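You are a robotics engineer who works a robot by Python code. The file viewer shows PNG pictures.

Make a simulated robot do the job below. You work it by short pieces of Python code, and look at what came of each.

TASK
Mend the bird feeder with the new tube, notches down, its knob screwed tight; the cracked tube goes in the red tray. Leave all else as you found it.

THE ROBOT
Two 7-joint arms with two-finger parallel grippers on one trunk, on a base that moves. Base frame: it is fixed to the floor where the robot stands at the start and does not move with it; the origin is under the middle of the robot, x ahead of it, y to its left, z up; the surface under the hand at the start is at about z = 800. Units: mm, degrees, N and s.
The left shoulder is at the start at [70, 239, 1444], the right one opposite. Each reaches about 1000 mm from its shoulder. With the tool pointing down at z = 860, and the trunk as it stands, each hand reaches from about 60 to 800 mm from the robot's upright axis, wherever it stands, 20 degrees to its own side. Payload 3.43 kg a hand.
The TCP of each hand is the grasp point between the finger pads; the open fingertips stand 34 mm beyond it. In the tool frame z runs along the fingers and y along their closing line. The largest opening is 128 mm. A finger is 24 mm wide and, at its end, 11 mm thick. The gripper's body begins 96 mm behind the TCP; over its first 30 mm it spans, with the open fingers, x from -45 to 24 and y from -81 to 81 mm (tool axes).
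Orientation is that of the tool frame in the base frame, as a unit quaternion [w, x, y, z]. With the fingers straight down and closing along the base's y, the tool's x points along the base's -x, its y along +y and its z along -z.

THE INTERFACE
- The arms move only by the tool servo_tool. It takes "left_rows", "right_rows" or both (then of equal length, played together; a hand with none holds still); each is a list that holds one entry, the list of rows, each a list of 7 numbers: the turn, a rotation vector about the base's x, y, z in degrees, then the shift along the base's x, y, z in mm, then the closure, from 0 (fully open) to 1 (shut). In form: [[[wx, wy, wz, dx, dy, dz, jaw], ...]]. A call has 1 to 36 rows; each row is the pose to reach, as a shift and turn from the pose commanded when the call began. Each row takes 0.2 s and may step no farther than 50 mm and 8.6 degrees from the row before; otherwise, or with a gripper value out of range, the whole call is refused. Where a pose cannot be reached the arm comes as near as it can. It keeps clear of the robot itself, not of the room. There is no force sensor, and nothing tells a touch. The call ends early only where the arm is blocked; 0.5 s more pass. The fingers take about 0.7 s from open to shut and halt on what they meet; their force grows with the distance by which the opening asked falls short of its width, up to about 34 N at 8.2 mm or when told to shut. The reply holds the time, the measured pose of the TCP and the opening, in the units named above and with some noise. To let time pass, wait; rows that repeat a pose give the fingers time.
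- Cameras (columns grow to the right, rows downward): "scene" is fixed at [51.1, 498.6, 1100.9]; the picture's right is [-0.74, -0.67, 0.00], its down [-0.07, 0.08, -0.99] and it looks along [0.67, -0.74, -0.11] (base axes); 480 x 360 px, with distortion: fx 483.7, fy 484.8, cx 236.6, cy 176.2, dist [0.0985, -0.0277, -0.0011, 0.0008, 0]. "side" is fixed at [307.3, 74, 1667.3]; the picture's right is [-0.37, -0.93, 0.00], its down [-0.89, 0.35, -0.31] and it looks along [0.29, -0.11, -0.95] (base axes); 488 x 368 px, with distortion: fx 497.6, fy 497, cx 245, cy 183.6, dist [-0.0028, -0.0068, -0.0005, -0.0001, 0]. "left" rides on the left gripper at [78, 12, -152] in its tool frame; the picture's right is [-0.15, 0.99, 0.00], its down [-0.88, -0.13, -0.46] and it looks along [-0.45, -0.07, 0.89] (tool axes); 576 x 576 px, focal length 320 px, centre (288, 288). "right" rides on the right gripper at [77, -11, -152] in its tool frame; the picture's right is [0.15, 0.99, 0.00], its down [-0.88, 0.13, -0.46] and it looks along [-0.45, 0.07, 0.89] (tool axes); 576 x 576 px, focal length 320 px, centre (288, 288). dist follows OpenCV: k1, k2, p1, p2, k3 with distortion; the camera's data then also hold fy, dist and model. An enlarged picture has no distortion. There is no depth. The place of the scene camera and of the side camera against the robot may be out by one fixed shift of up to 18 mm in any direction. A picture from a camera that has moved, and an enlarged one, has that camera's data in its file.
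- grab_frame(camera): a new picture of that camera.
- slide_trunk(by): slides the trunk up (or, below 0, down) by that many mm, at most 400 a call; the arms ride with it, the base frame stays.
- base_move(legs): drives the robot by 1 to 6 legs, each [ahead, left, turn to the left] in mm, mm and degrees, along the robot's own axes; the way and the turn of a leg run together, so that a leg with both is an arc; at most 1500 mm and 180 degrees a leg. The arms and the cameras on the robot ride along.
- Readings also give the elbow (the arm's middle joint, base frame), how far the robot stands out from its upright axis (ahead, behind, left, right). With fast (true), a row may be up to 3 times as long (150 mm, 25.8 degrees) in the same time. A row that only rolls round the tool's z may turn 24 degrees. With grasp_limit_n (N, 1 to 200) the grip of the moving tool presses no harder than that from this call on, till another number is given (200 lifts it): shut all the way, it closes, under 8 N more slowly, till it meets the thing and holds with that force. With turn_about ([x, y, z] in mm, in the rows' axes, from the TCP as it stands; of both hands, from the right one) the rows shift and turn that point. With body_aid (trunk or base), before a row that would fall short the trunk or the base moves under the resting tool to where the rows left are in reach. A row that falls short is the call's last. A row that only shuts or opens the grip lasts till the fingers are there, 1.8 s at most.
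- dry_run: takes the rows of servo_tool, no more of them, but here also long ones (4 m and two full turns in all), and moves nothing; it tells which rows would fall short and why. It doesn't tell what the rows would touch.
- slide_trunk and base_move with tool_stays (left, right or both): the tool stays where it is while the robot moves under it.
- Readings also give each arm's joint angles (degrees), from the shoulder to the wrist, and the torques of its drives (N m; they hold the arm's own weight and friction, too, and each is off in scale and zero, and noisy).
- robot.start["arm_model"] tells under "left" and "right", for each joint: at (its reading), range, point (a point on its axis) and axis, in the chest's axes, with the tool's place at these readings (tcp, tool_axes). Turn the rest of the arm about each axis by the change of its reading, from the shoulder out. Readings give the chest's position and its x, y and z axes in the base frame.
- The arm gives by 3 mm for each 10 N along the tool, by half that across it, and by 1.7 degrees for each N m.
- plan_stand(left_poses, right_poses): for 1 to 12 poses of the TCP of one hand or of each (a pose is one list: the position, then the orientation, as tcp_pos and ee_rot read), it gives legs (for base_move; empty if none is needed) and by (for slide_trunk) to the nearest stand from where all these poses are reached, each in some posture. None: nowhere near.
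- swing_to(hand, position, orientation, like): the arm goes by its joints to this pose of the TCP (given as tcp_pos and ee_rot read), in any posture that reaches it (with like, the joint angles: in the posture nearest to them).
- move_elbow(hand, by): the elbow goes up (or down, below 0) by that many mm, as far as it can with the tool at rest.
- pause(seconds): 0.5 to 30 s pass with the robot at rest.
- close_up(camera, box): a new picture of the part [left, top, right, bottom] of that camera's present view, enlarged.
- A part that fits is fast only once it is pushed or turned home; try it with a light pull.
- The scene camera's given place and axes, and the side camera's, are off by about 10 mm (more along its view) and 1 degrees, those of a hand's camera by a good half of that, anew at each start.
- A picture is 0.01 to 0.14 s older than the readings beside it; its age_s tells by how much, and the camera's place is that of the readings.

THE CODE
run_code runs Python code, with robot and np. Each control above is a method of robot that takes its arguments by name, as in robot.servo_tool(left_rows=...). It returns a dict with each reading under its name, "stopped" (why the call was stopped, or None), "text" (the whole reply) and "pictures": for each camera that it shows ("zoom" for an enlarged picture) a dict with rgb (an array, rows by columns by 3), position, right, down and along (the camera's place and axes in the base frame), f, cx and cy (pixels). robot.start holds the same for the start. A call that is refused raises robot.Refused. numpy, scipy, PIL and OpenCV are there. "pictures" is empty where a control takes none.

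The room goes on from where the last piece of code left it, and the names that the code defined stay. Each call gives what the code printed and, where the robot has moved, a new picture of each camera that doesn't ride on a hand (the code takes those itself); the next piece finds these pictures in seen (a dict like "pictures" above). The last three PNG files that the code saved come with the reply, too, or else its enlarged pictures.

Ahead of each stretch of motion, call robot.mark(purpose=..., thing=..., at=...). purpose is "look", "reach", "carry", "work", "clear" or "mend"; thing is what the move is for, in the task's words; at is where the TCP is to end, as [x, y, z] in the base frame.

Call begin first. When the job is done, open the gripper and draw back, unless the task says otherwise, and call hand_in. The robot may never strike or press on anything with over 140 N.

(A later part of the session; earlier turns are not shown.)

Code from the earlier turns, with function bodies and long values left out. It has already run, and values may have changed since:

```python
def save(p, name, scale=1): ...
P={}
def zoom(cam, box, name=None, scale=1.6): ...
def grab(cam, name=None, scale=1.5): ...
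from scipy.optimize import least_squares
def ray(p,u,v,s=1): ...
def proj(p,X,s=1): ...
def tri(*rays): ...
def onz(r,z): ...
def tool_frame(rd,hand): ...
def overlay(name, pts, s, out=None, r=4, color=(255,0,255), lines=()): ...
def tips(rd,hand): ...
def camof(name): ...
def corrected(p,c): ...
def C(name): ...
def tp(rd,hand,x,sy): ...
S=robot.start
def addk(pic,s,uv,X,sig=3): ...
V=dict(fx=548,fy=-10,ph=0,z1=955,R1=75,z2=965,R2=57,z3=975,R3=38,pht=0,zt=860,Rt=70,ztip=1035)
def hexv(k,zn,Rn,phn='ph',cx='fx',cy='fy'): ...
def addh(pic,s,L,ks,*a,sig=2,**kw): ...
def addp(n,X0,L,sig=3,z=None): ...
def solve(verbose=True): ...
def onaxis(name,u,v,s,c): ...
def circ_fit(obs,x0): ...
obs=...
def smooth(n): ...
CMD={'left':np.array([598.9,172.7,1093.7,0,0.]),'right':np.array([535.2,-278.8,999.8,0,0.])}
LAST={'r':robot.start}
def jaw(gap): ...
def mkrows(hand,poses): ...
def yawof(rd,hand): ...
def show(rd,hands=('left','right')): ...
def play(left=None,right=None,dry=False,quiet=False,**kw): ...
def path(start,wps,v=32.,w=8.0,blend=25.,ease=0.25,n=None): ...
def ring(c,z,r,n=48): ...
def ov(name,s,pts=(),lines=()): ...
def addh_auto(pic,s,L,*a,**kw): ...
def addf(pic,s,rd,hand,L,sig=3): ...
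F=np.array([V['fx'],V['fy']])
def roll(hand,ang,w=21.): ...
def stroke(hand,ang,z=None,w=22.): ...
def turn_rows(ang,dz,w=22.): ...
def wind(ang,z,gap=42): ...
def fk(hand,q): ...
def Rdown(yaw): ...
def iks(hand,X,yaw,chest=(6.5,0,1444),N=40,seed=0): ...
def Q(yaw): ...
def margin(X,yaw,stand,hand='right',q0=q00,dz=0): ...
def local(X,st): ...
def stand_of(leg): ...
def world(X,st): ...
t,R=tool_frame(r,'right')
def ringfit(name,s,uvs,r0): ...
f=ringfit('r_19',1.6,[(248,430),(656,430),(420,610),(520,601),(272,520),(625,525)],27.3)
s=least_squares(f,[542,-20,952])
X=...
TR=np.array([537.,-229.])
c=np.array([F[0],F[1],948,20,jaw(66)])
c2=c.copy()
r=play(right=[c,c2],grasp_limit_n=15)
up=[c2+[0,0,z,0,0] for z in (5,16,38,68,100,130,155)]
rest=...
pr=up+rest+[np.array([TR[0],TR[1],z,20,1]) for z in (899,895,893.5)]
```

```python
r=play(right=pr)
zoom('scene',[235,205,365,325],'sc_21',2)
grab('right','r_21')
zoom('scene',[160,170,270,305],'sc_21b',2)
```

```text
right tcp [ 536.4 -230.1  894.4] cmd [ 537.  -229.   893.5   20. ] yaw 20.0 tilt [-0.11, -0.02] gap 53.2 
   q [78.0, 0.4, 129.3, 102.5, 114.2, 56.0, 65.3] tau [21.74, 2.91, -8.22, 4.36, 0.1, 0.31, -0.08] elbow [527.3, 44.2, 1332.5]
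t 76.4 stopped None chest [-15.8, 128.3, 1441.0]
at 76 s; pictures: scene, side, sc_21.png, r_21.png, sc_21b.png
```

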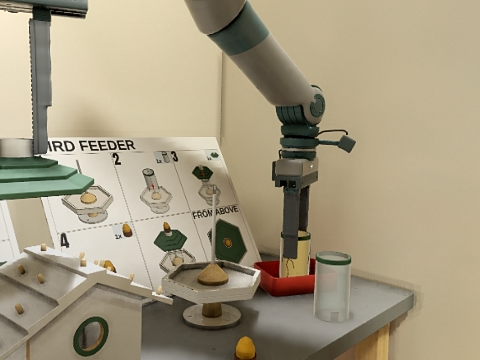

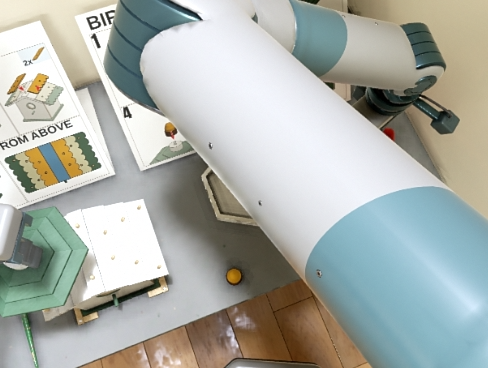

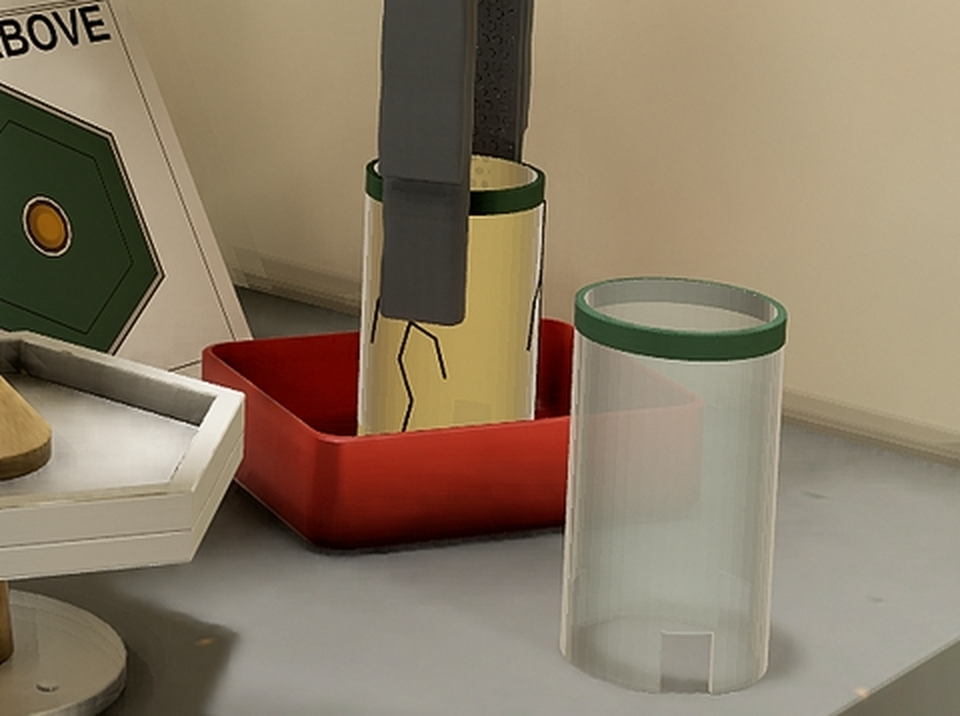

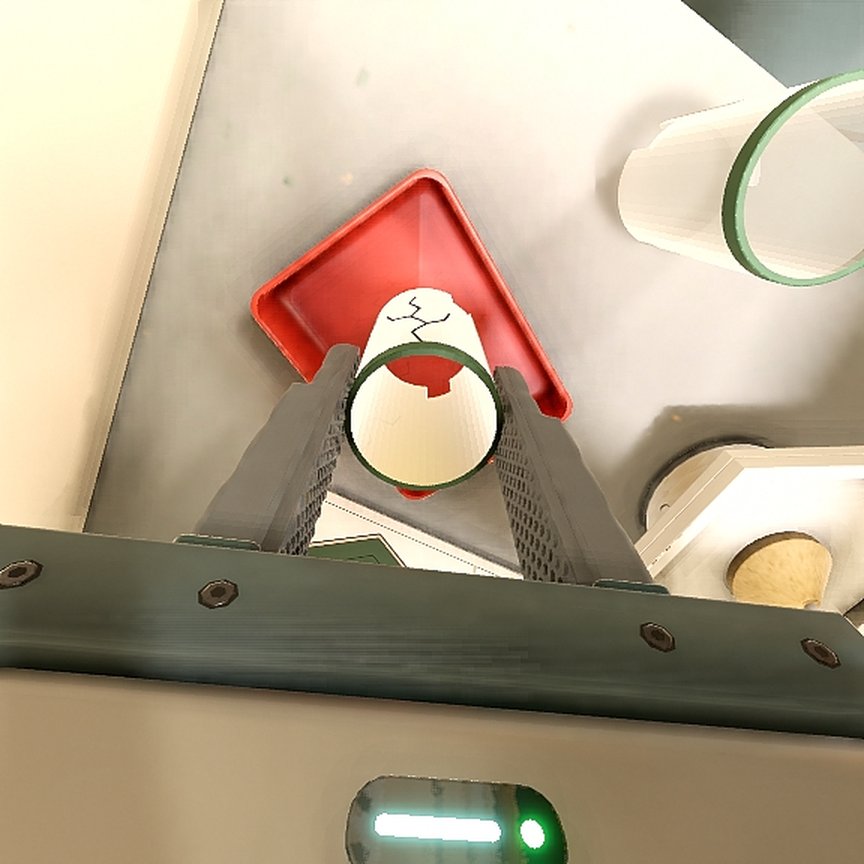

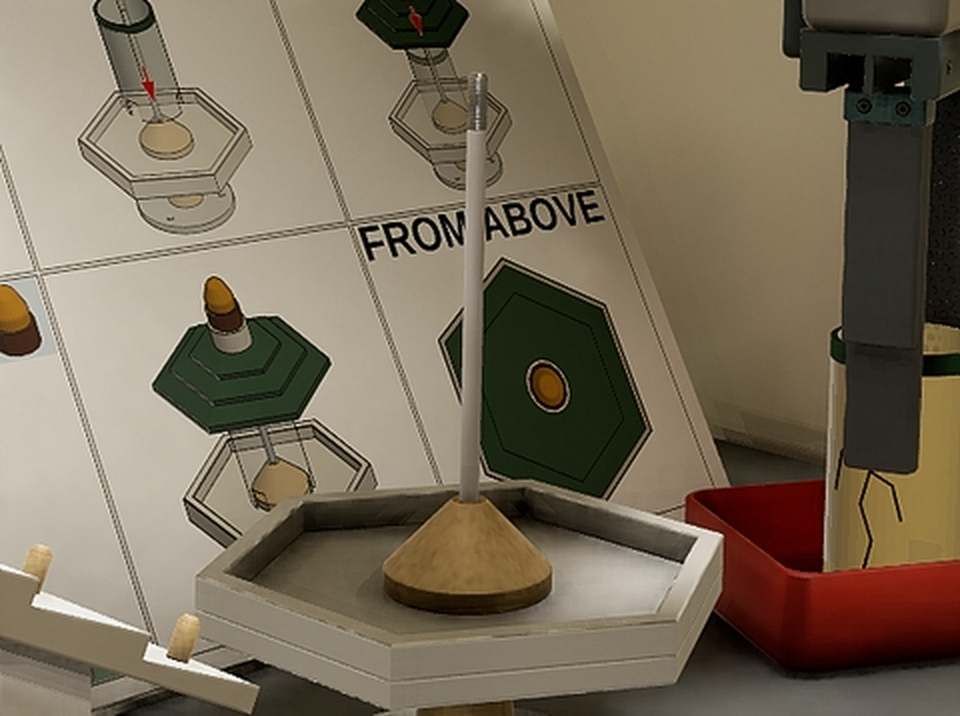

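```python
x,e=circ_fit(obs,[425,-165,900,27]); print(x); NT=x
f=ringfit('r_21',1.5,[(735,205),(760,135),(810,86),(850,72),(760,266),(810,286),(858,272)],27.3); s=least_squares(f,[419,-162,895]); print(s.x,s.fun)
robot.mark(purpose='clear',thing='cracked tube',at=[537,-229,945])
c=CMD['right'].copy(); c[4]=jaw(78)
r=play(right=[c,c+[0,0,12,0,0],c+[0,0,36,0,0]],quiet=True)
robot.mark(purpose='reach',thing='new tube',at=[float(NT[0]),float(NT[1]),890])
pr=path(CMD['right'],[[TR[0],TR[1],958,20,jaw(78)],[NT[0],NT[1],958,20,jaw(78)],[NT[0],NT[1],940,20,jaw(78)]],v=30,blend=25)
play(right=pr,dry=True)
r=play(right=pr)
zoom('right',[168,130,408,370],'r_22',1.6)
ov('r_22',1.6,tips(r,'right'),[ring(NT,NT[2],27.3)])
zoom('scene',[235,205,365,325],'sc_22',2)
```

```text
[ 418.2 -162.5  895.1   27.1]
[ 417.7 -161.3  898. ] [ 0.4  0.8  0.3 -1.  -1.2  0.1  0.5]
dry: every row is in reach
right tcp [ 417.6 -162.3  940.9] cmd [ 418.2 -162.5  940.    20. ] yaw 20.0 tilt [-0.11, -0.02] gap 78.3 
   q [79.5, -10.6, 132.6, 128.3, 129.2, 64.6, 49.1] tau [19.06, 1.7, -6.74, 6.89, 0.13, 0.35, -0.04] elbow [491.5, 119.0, 1341.1]
t 79.9 stopped None chest [-16.0, 128.6, 1441.0]
at 80 s; pictures: scene, side, r_22.png, sc_22.png
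```

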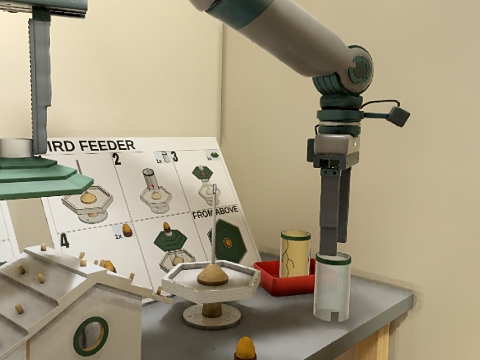

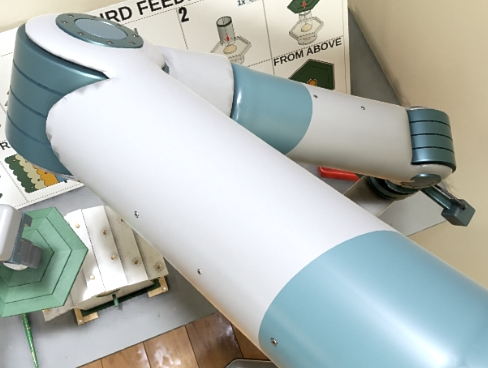

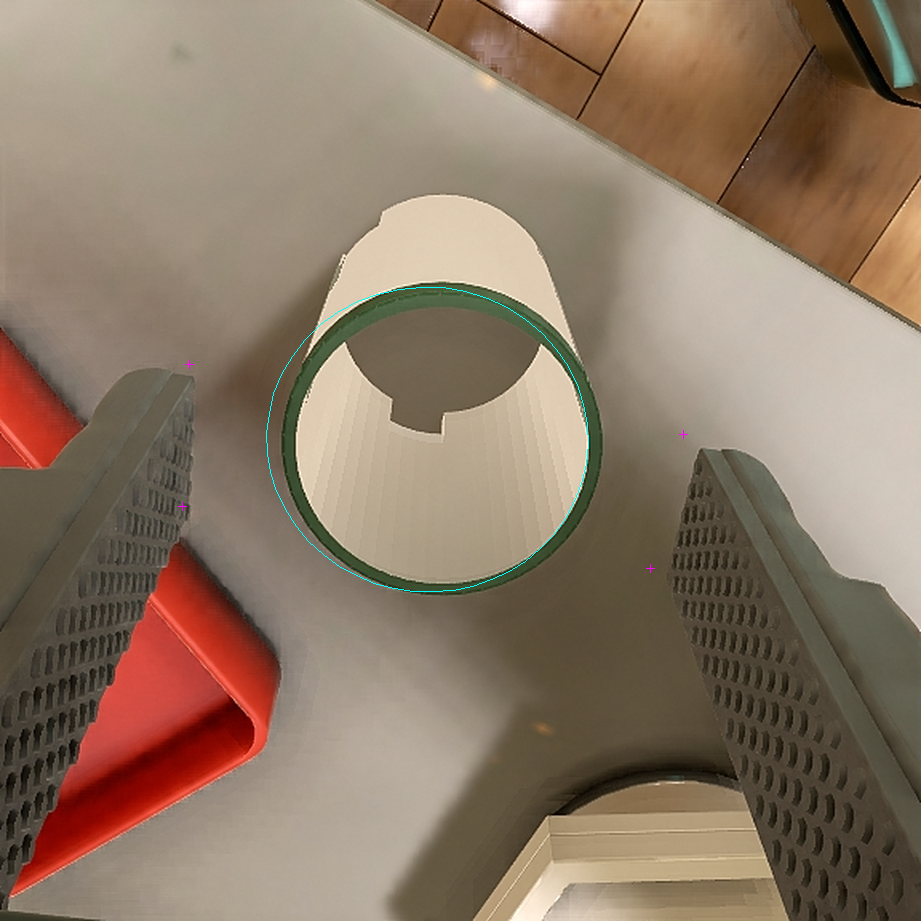

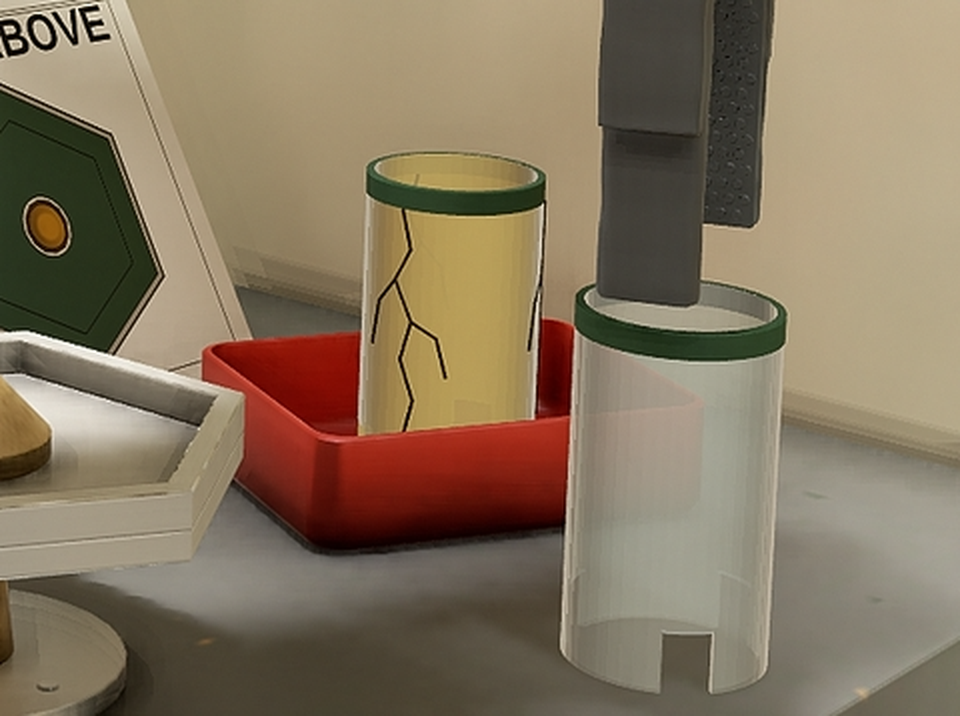

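```python
def toolcam(name):
    hand=camof(name); base=C({'left':'l_ff','right':'r_ff'}[hand]); t,R=tool_frame(S,hand)
    q=dict(P[name]); q['position']=R.T@(base['position']-t)
    for k in('right','down','along'): q[k]=R.T@base[k]
    return q
def toolring(name,s,uvs,r0,z0,fixz=False):
    p=toolcam(name)
    def f(x): return [np.hypot(*(onz(ray(p,*uv,s),z0 if fixz else x[2])[:2]-x[:2]))-r0 for uv in uvs]
    S_=least_squares(f,[0,0,z0]); return S_.x,S_.fun
def autoring(name,s):
    rgb=np.asarray(P[name]['rgb']).astype(int); return rgb
for nm,L in [('r_22',[(192,376),(701,449)]),('r_19',[(200,222),(693,297)]),('r_20',[(273,235),(625,286)])]:
    print(nm,[onz(ray(toolcam(nm),*uv,1.6),34) for uv in L])
print(toolring('r_22',1.6,[(282,445),(602,445),(440,595),(335,555),(550,555),(440,291)],27.3,45))
print(toolring('r_19',1.6,[(248,430),(656,430),(420,610),(520,601),(272,520),(625,525)],27.3,-5))
print(toolring('r_20',1.6,[(236,420),(643,420),(400,598),(500,592),(262,510),(610,515)],27.3,-5))
```

```text
r_22 [array([ 11.8, -40.4,  34. ]), array([11.8, 40.2, 34. ])]
r_19 [array([ 12.1, -39.2,  34. ]), array([11.4, 39. , 34. ])]
r_20 [array([ 11.7, -27.9,  34. ]), array([11.6, 27.9, 34. ])]
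(array([ 0.3,  0.2, 47.4]), array([-0. , -0. ,  0.1, -0. , -0. ,  0. ]))
(array([-0.9,  1.8, -4.2]), array([-0.2,  0.1, -0. , -0.1,  0.2, -0. ]))
(array([-0.1, -0. , -2.8]), array([-0.1,  0.2,  0.1, -0.1,  0.1, -0.2]))
at 80 s; pictures: none, as the robot has not moved
```

```python
c=CMD['right'].copy()
pr=[np.array([c[0],c[1],z,20,jaw(g)]) for z,g in((928,77),(908,74),(894,71),(889.8,68))]
g=pr[-1].copy(); g[4]=1
r=play(right=pr+[g],grasp_limit_n=15)
zoom('right',[168,170,408,410],'r_23',1.6)
if 50<r['right_finger_gap']<57:
    robot.mark(purpose='carry',thing='new tube',at=[float(F[0]),float(F[1]),948])
    pr=path(CMD['right'],[[420,-162,1000,20,1],[470,-118,1105,20,1],[F[0],F[1],1135,20,1],[F[0],F[1],966,20,1]],v=30,blend=30)
    print(np.array(pr))
    d=play(right=pr,dry=True)
```

```text
right tcp [ 417.6 -164.   892.2] cmd [ 418.2 -162.5  889.8   20. ] yaw 20.0 tilt [-0.15, 0.21] gap 53.9 
   q [74.6, -9.7, 135.3, 122.0, 132.9, 62.3, 50.1] tau [19.08, 1.04, -6.64, 6.64, 0.27, 0.16, -0.01] elbow [488.2, 113.8, 1309.4]
t 82.2 stopped None chest [-16.2, 128.8, 1441.3]
[[ 418.4 -162.4  904.4   20.     1. ]
 [ 418.8 -162.3  929.2   20.     1. ]
 [ 419.3 -162.2  958.5   20.     1. ]
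 [ 420.9 -161.1  987.6   20.     1. ]
 [ 427.8 -155.1 1015.2   20.     1. ]
 [ 439.2 -145.1 1040.2   20.     1. ]
 [ 450.9 -134.8 1064.9   20.     1. ]
 [ 463.  -123.8 1089.1   20.     1. ]
 [ 478.1 -106.5 1106.8   20.     1. ]
 [ 494.9  -84.2 1115.3   20.     1. ]
 [ 511.7  -61.3 1122.3   20.     1. ]
 [ 528.5  -38.4 1128.9   20.     1. ]
 [ 541.6  -20.6 1115.    20.     1. ]
 [ 542.2  -19.8 1085.8   20.     1. ]
 [ 542.2  -19.8 1056.6   20.     1. ]
 [ 542.2  -19.8 1027.4   20.     1. ]
 [ 542.2  -19.8  998.1   20.     1. ]
 [ 542.2  -19.8  976.2   20.     1. ]
 [ 542.2  -19.8  966.    20.     1. ]]
dry: every row is in reach
at 82 s; pictures: scene, side, r_23.png
```

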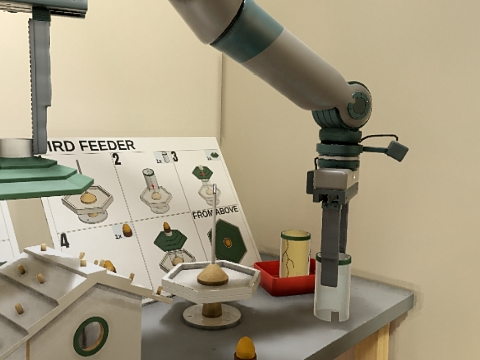

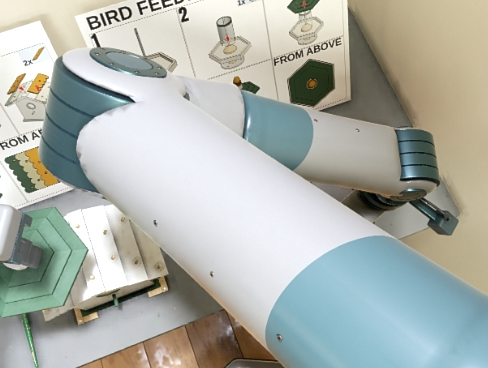

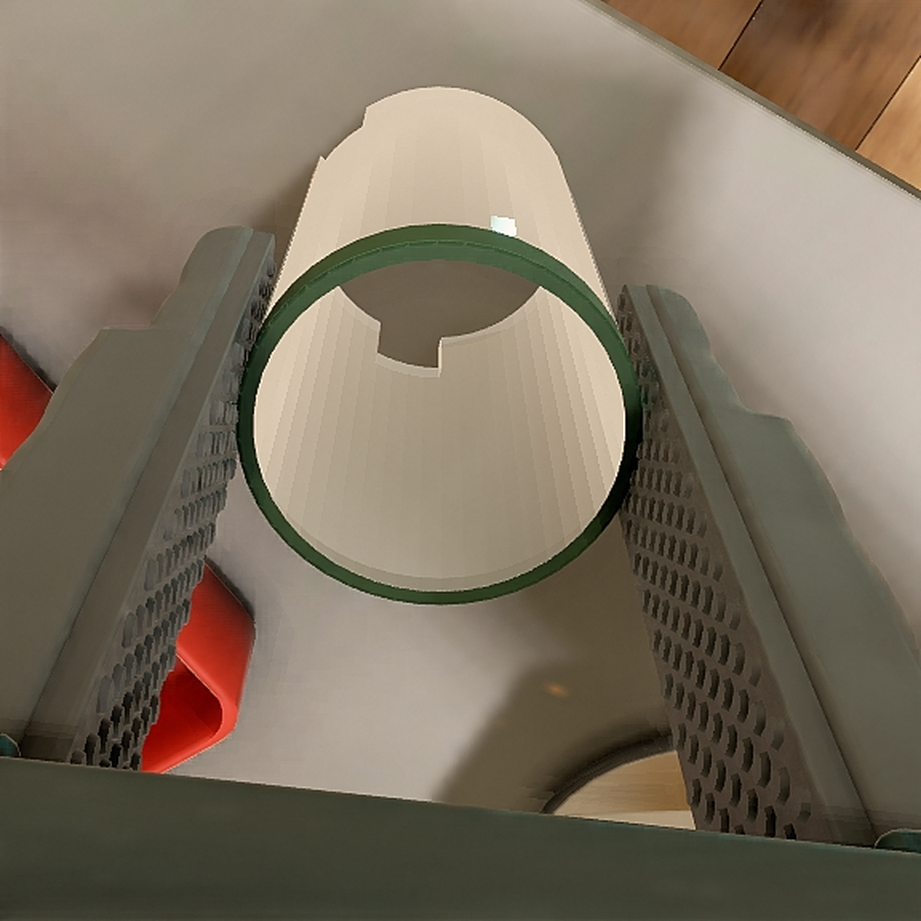

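```python
r=play(right=pr)
zoom('right',[168,170,408,410],'r_24',1.6)
zoom('scene',[170,215,260,305],'sc_24',2)
print(toolring('r_23',1.6,[(237,424),(641,424),(440,604),(290,548),(590,545)],27.3,-5))
```

```text
right tcp [541.5 -20.  966.5] cmd [542.2 -19.8 966.   20. ] yaw 20.0 tilt [-0.15, 0.21] gap 53.1 
   q [96.3, -19.6, 142.7, 113.8, 109.1, 42.1, 80.1] tau [23.43, 0.17, -6.72, 2.97, 0.18, 0.18, -0.02] elbow [468.2, 189.9, 1462.7]
t 86.5 stopped None chest [-16.0, 130.3, 1444.4]
(array([-1.2,  0.2, -2.4]), array([-0.1,  0. , -0.2,  0.2,  0. ]))
at 87 s; pictures: scene, side, r_24.png, sc_24.png
```

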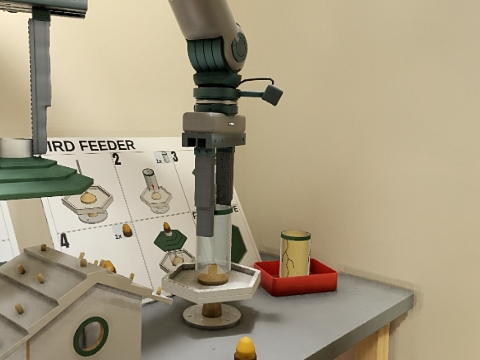

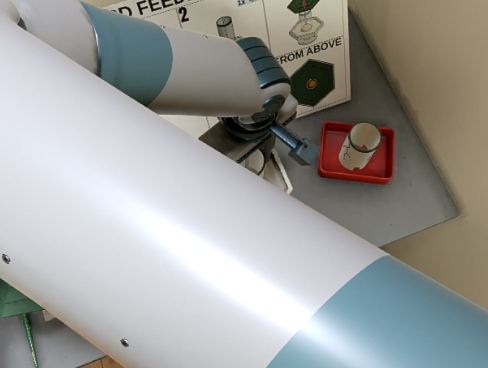

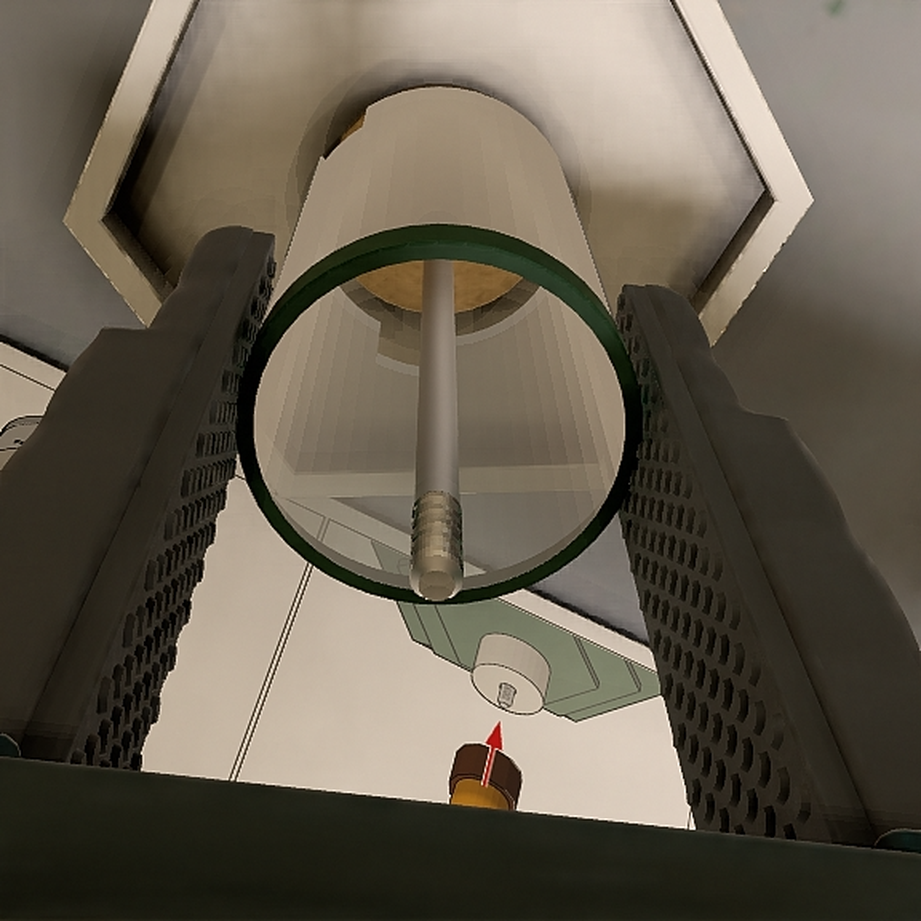

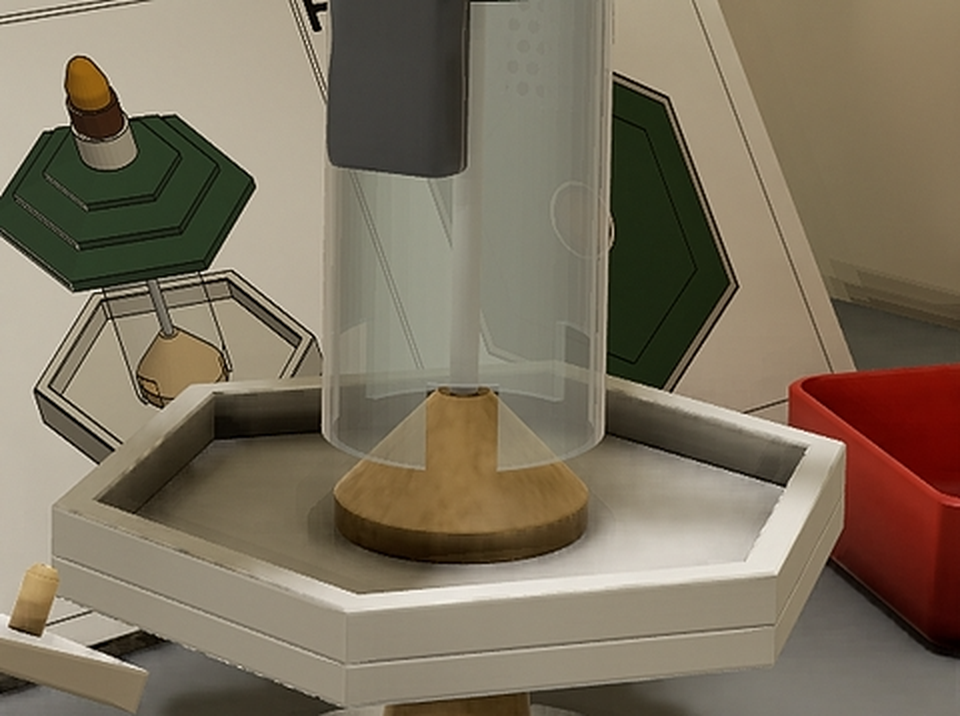

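```python
rod=onz(ray(toolcam('r_24'),436,584,1.6),-(1007-967.3)); rod0=onz(ray(toolcam('r_20'),438,695,1.6),-(1007-949.5))
print(rod,rod0)
off=(rod-rod0)[:2]-np.array([-1.1,0.2]); t,R=tool_frame(r,'right'); dW=R[:2,:2]@off; dW=np.clip(dW,-1.5,1.5); print(off,dW)
c=CMD['right'].copy(); c[:2]+=dW
r=play(right=[np.array([c[0],c[1],z,20,1]) for z in (960,954,950,947.5,946.5)])
zoom('scene',[170,205,260,305],'sc_25',2)
ov('sc_25',2,[],[ring(F,952.5,27)])
zoom('right',[168,170,408,410],'r_25',1.6)
```

```text
[  0.1  -0.1 -39.7] [ -0.6   0.4 -57.5]
[ 1.8 -0.7] [-1.5 -1.2]
right tcp [541.8 -20.5 949.1] cmd [540.7 -21.  946.5  20. ] yaw 20.0 tilt [0.19, 0.27] gap 53.1 
   q [94.0, -19.2, 142.8, 112.1, 111.0, 42.0, 79.2] tau [20.55, 1.04, -6.34, 3.83, -0.05, -0.14, 0.05] elbow [469.4, 182.9, 1444.6]
t 87.8 stopped None chest [-16.0, 130.7, 1444.5]
at 88 s; pictures: scene, side, sc_25.png, r_25.png
```

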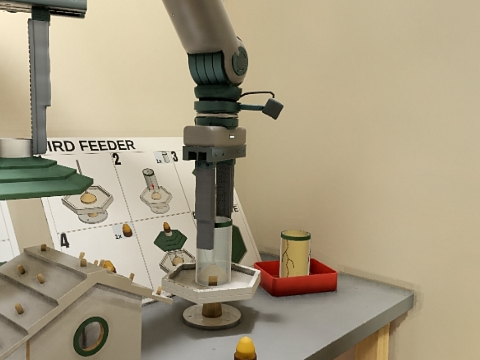

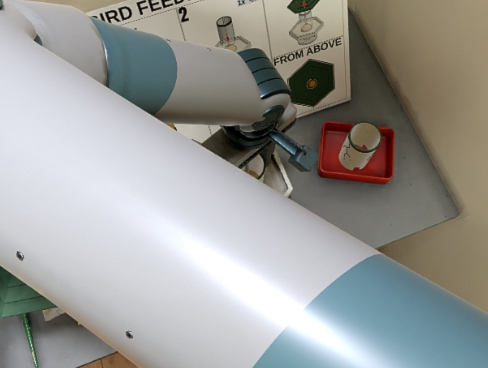

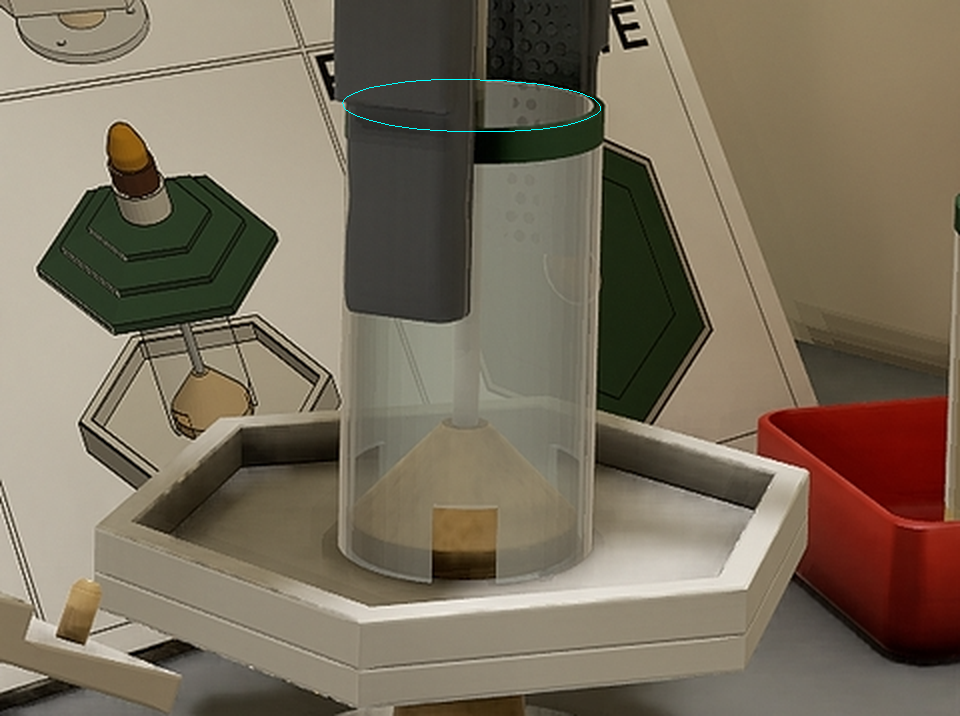

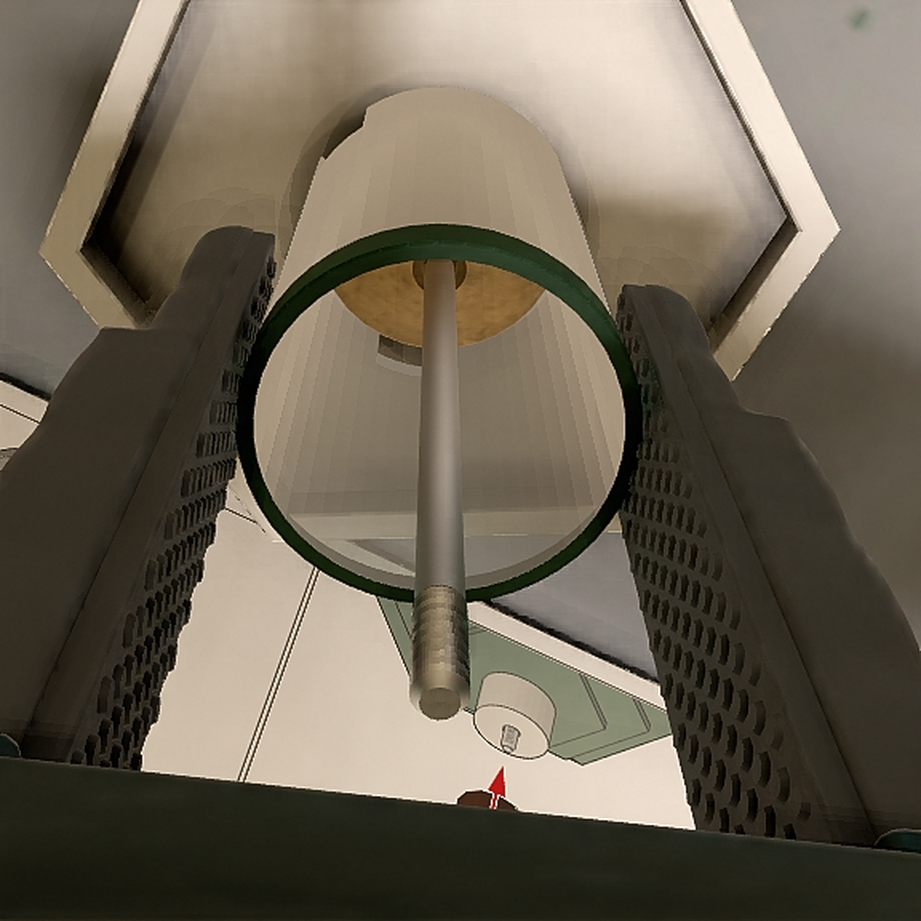

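```python
robot.mark(purpose='clear',thing='new tube',at=[float(F[0]),float(F[1]),1064])
c=CMD['right'].copy(); c[4]=jaw(76); c[2]=947.5
pr=[c]+path(c,[[F[0],F[1],1064,20,jaw(76)]],v=30)
r=play(right=pr)
zoom('right',[168,130,408,370],'r_26',1.6); ov('r_26',1.6,[[F[0],F[1],1007]],[ring(F,952.5,27.3)])
zoom('scene',[160,170,270,305],'sc_26',2)
print(r['robot x, y, heading'], r['left_tcp_pos'])
now=tuple(r['robot x, y, heading']); d=stand_of((0,-97,-15)); new=tuple(world([d[0],d[1],0],now)[:2])+(now[2]-15,)
print(new,'right hand ->',world(local(r['right_tcp_pos'],now),new),'left ->',world(local(r['left_tcp_pos'],now),new))
def mp(X,yaw): return list(world(local(X,new),now))+[yaw+15,1]
seq=[mp([F[0],F[1],1098],-48),mp([F[0],F[1],1018],-48),mp([F[0],F[1],1065],-48),mp([410,55,1040],-35),mp([410,55,837],-30),mp([410,55,1040],10),mp([F[0],F[1],1065],78)]+[mp([F[0],F[1],1040],y) for y in (78,0,-90,-180,-252)]
print(robot.dry_run(left_rows=mkrows('left',seq))['text'])
```

```text
right tcp [ 542.2  -19.5 1065.2] cmd [ 542.2  -19.8 1064.    20. ] yaw 20.0 tilt [-0.06, 0.34] gap 76.2 
   q [108.7, -21.9, 140.3, 121.7, 97.7, 44.9, 84.9] tau [23.43, 0.94, -7.27, 1.98, 0.01, 0.44, -0.04] elbow [444.8, 194.4, 1547.2]
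t 89.6 stopped None chest [-14.8, 130.5, 1439.0]
[-23.1, 129.7, 19.9] [493.5, 294.8, 1099.4]
(np.float64(-2.3301064711467703), np.float64(35.233106726303944), 4.899999999999999) right hand -> [ 505.1 -255.2 1065.2] left -> [ 539.4   61.  1099.4]
every row is in reach
at 90 s; pictures: scene, side, r_26.png, sc_26.png
```

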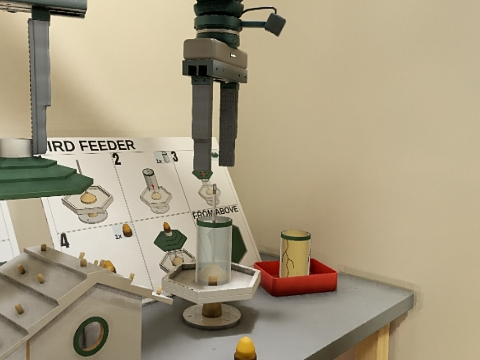

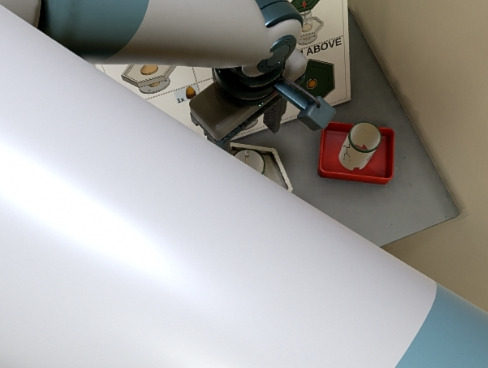

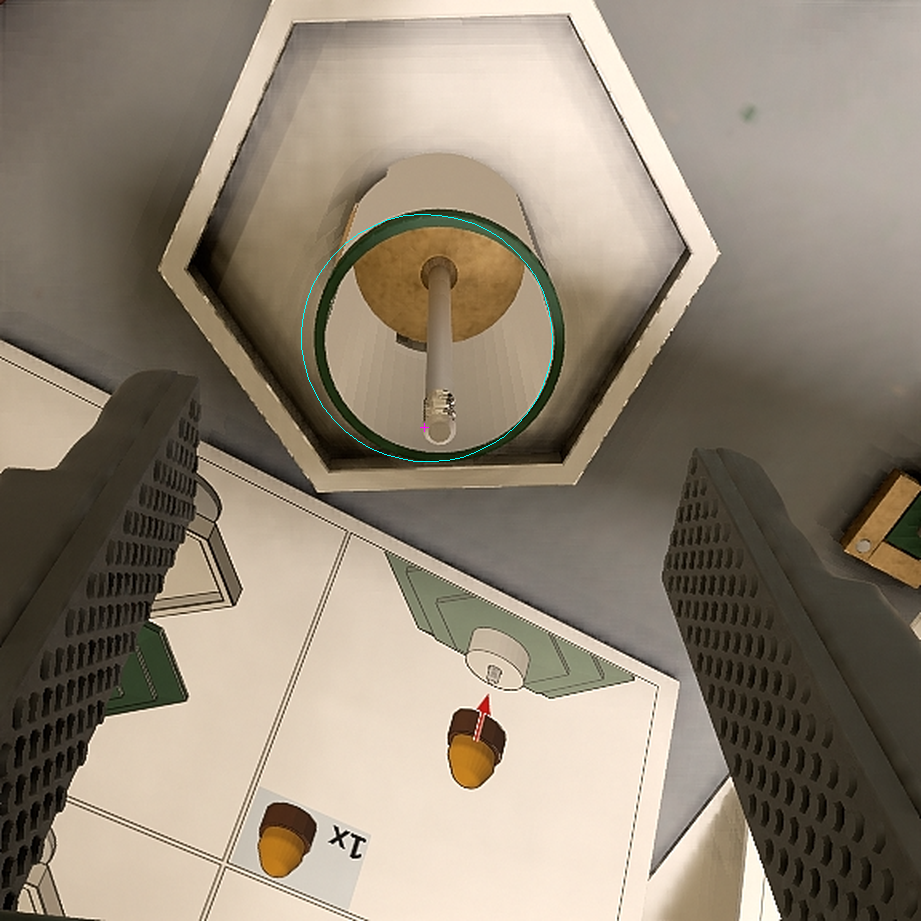

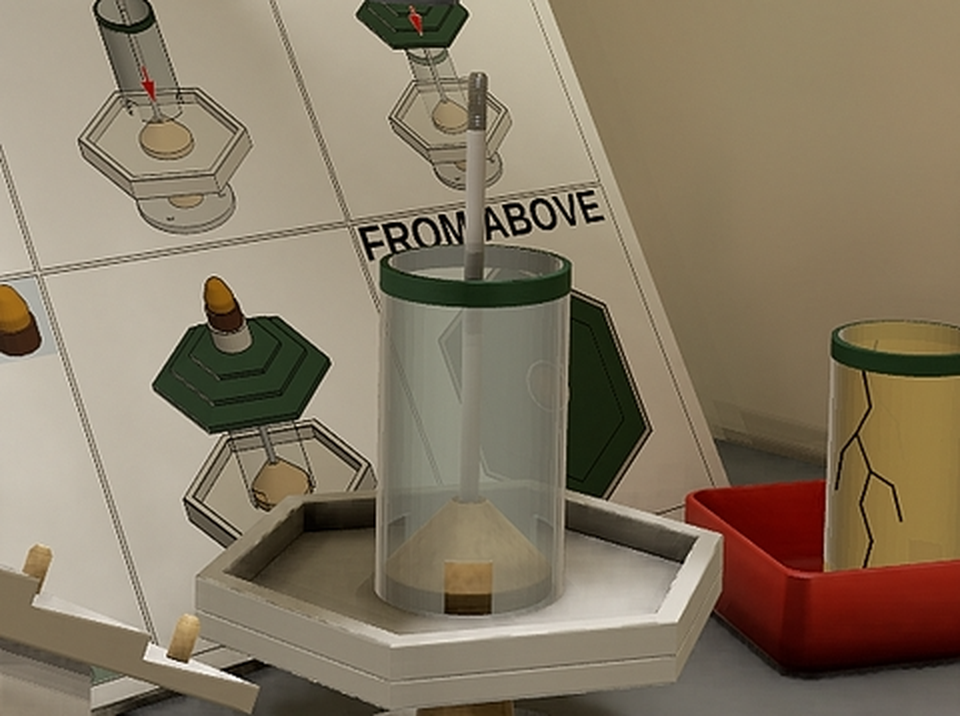

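```python
robot.mark(purpose='carry',thing='roof',at=[float(F[0]),float(F[1]),1019])
r=robot.base_move(legs=[[0,-97,-15]]); LAST['r']=r
print(r['text'])
zoom('left',[208,200,388,380],'l_27',1.6)
zoom('scene',[110,120,270,240],'sc_27',2)
print(yawof(r,'left'))
```

```text
t: 91.8
left_tcp_pos: [540.7, 60.7, 1099.1]
left_ee_rot: [0.0, 0.367, 0.93, -0.001]
left_finger_gap: 30.5
left_joint angles: [83.4, 14.0, -97.3, 100.7, 81.6, -82.4, 39.6]
left_joint torques: [23.76, -0.41, 10.88, 0.31, -0.2, 0.31, 0.35]
left_elbow: [460.1, 389.3, 1386.2]
right_tcp_pos: [506.2, -255.9, 1064.8]
right_ee_rot: [-0.001, -0.044, 0.999, 0.003]
right_finger_gap: 76.2
right_joint angles: [108.7, -22.0, 140.3, 121.7, 97.7, 45.0, 84.9]
right_joint torques: [23.43, 0.73, -7.26, 2.15, 0.19, 0.38, 0.02]
right_elbow: [466.5, -27.0, 1544.5]
trunk travel left (down, up): [-920.0, 20.0]
robot x, y, heading: [-0.1, 31.1, 5.1]
stands out: [607.0, 299.0, 373.0, 398.0]
chest position: [4.7, 33.6, 1438.9]
chest axes: [[0.9962, 0.0873, -0.0048], [-0.0873, 0.9962, -0.0004], [0.0047, 0.0009, 1.0]]
-43.070768891288786
at 92 s; pictures: scene, side, l_27.png, sc_27.png
```

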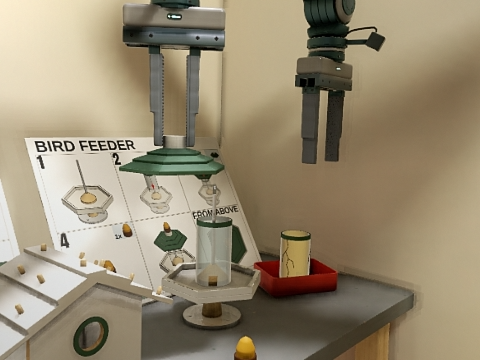

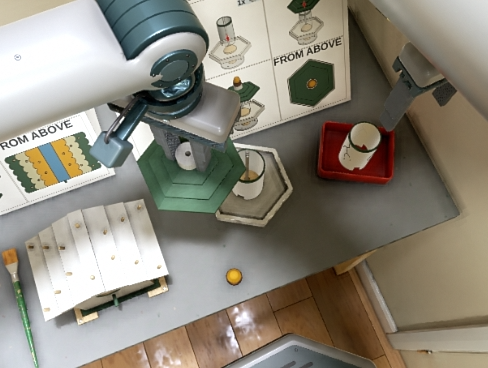

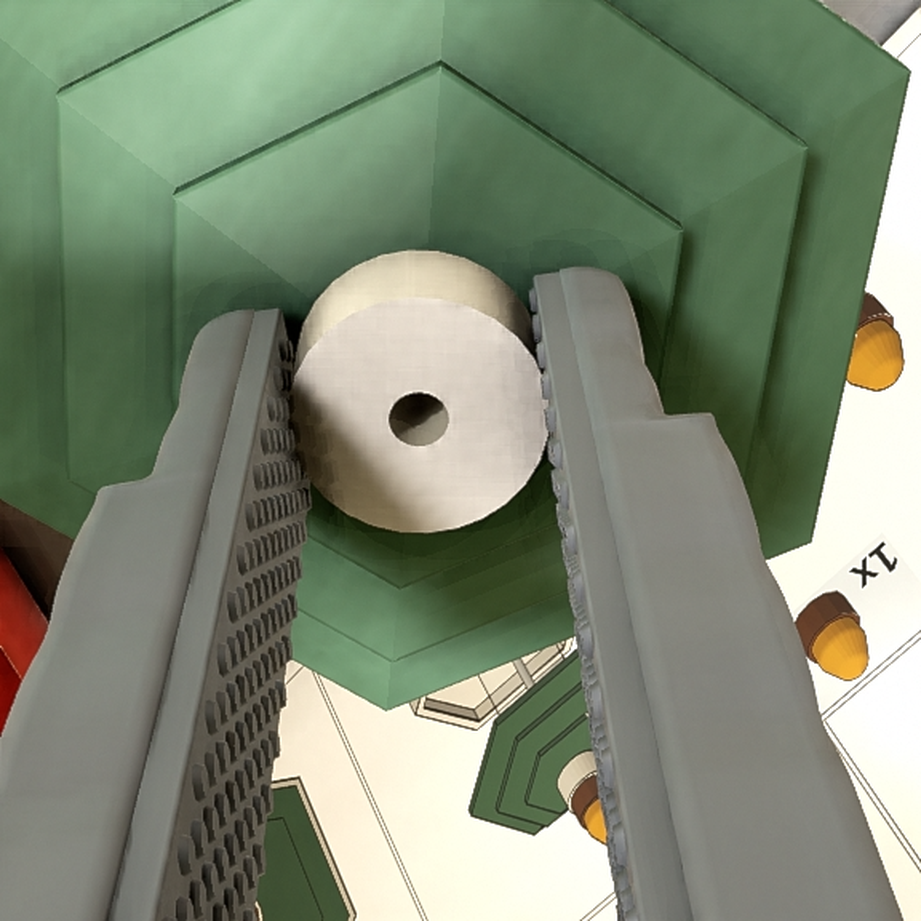

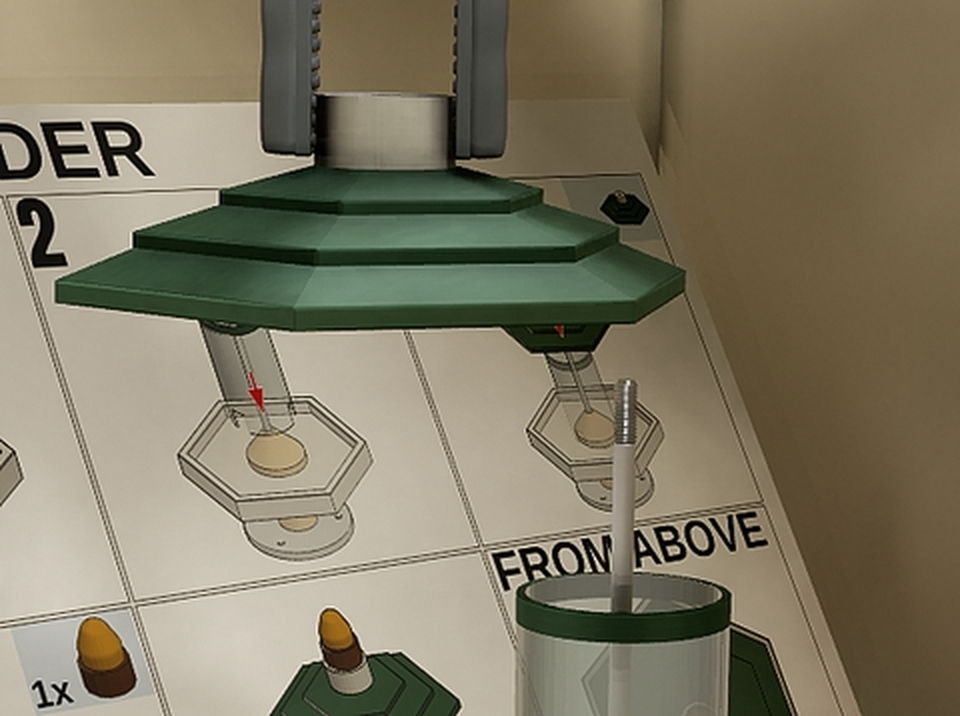

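```python
CMD['left']=np.array([540.7,60.7,1098.6,-42.9,1]); CMD['right']=np.array([506.2,-255.9,1064,5.1,jaw(76)])
r=play(left=path(CMD['left'],[[F[0],F[1]+8,1096,-47.5,1],[F[0],F[1],1084,-48,1]],v=22,blend=12),grasp_limit_n=200)
zoom('scene',[160,130,270,212],'sc_28',2)
zoom('side',[180,90,320,235],'sd_28',2)
dz=1084-1018.5
pts=[hexv(k,a,b)(V)+[0,0,dz] for k in range(6) for a,b in(('z1','R1'),('z2','R2'),('z3','R3'))]
ov('sc_28',2,pts+[[F[0],F[1],1007]]); ov('sd_28',2,pts,[ring(F,999+dz,16),ring(F,999+dz,3.6)])
grab('left','l_28')
ov('l_28',1.5,pts+[hexv(k,'zt','Rt','pht')(V) for k in range(6)])
```

```text
left tcp [ 541.7  -19.7 1084. ] cmd [ 542.2  -19.8 1084.   -48. ] yaw -48.1 tilt [-0.04, -0.36] gap 30.5 
   q [81.3, 3.7, -97.1, 91.9, 80.6, -82.3, 36.3] tau [23.66, -1.56, 11.12, -0.31, -0.18, 0.31, 0.27] elbow [469.2, 310.0, 1370.1]
t 93.6 stopped None chest [4.9, 33.1, 1439.1]
at 94 s; pictures: scene, side, sc_28.png, sd_28.png, l_28.png
```

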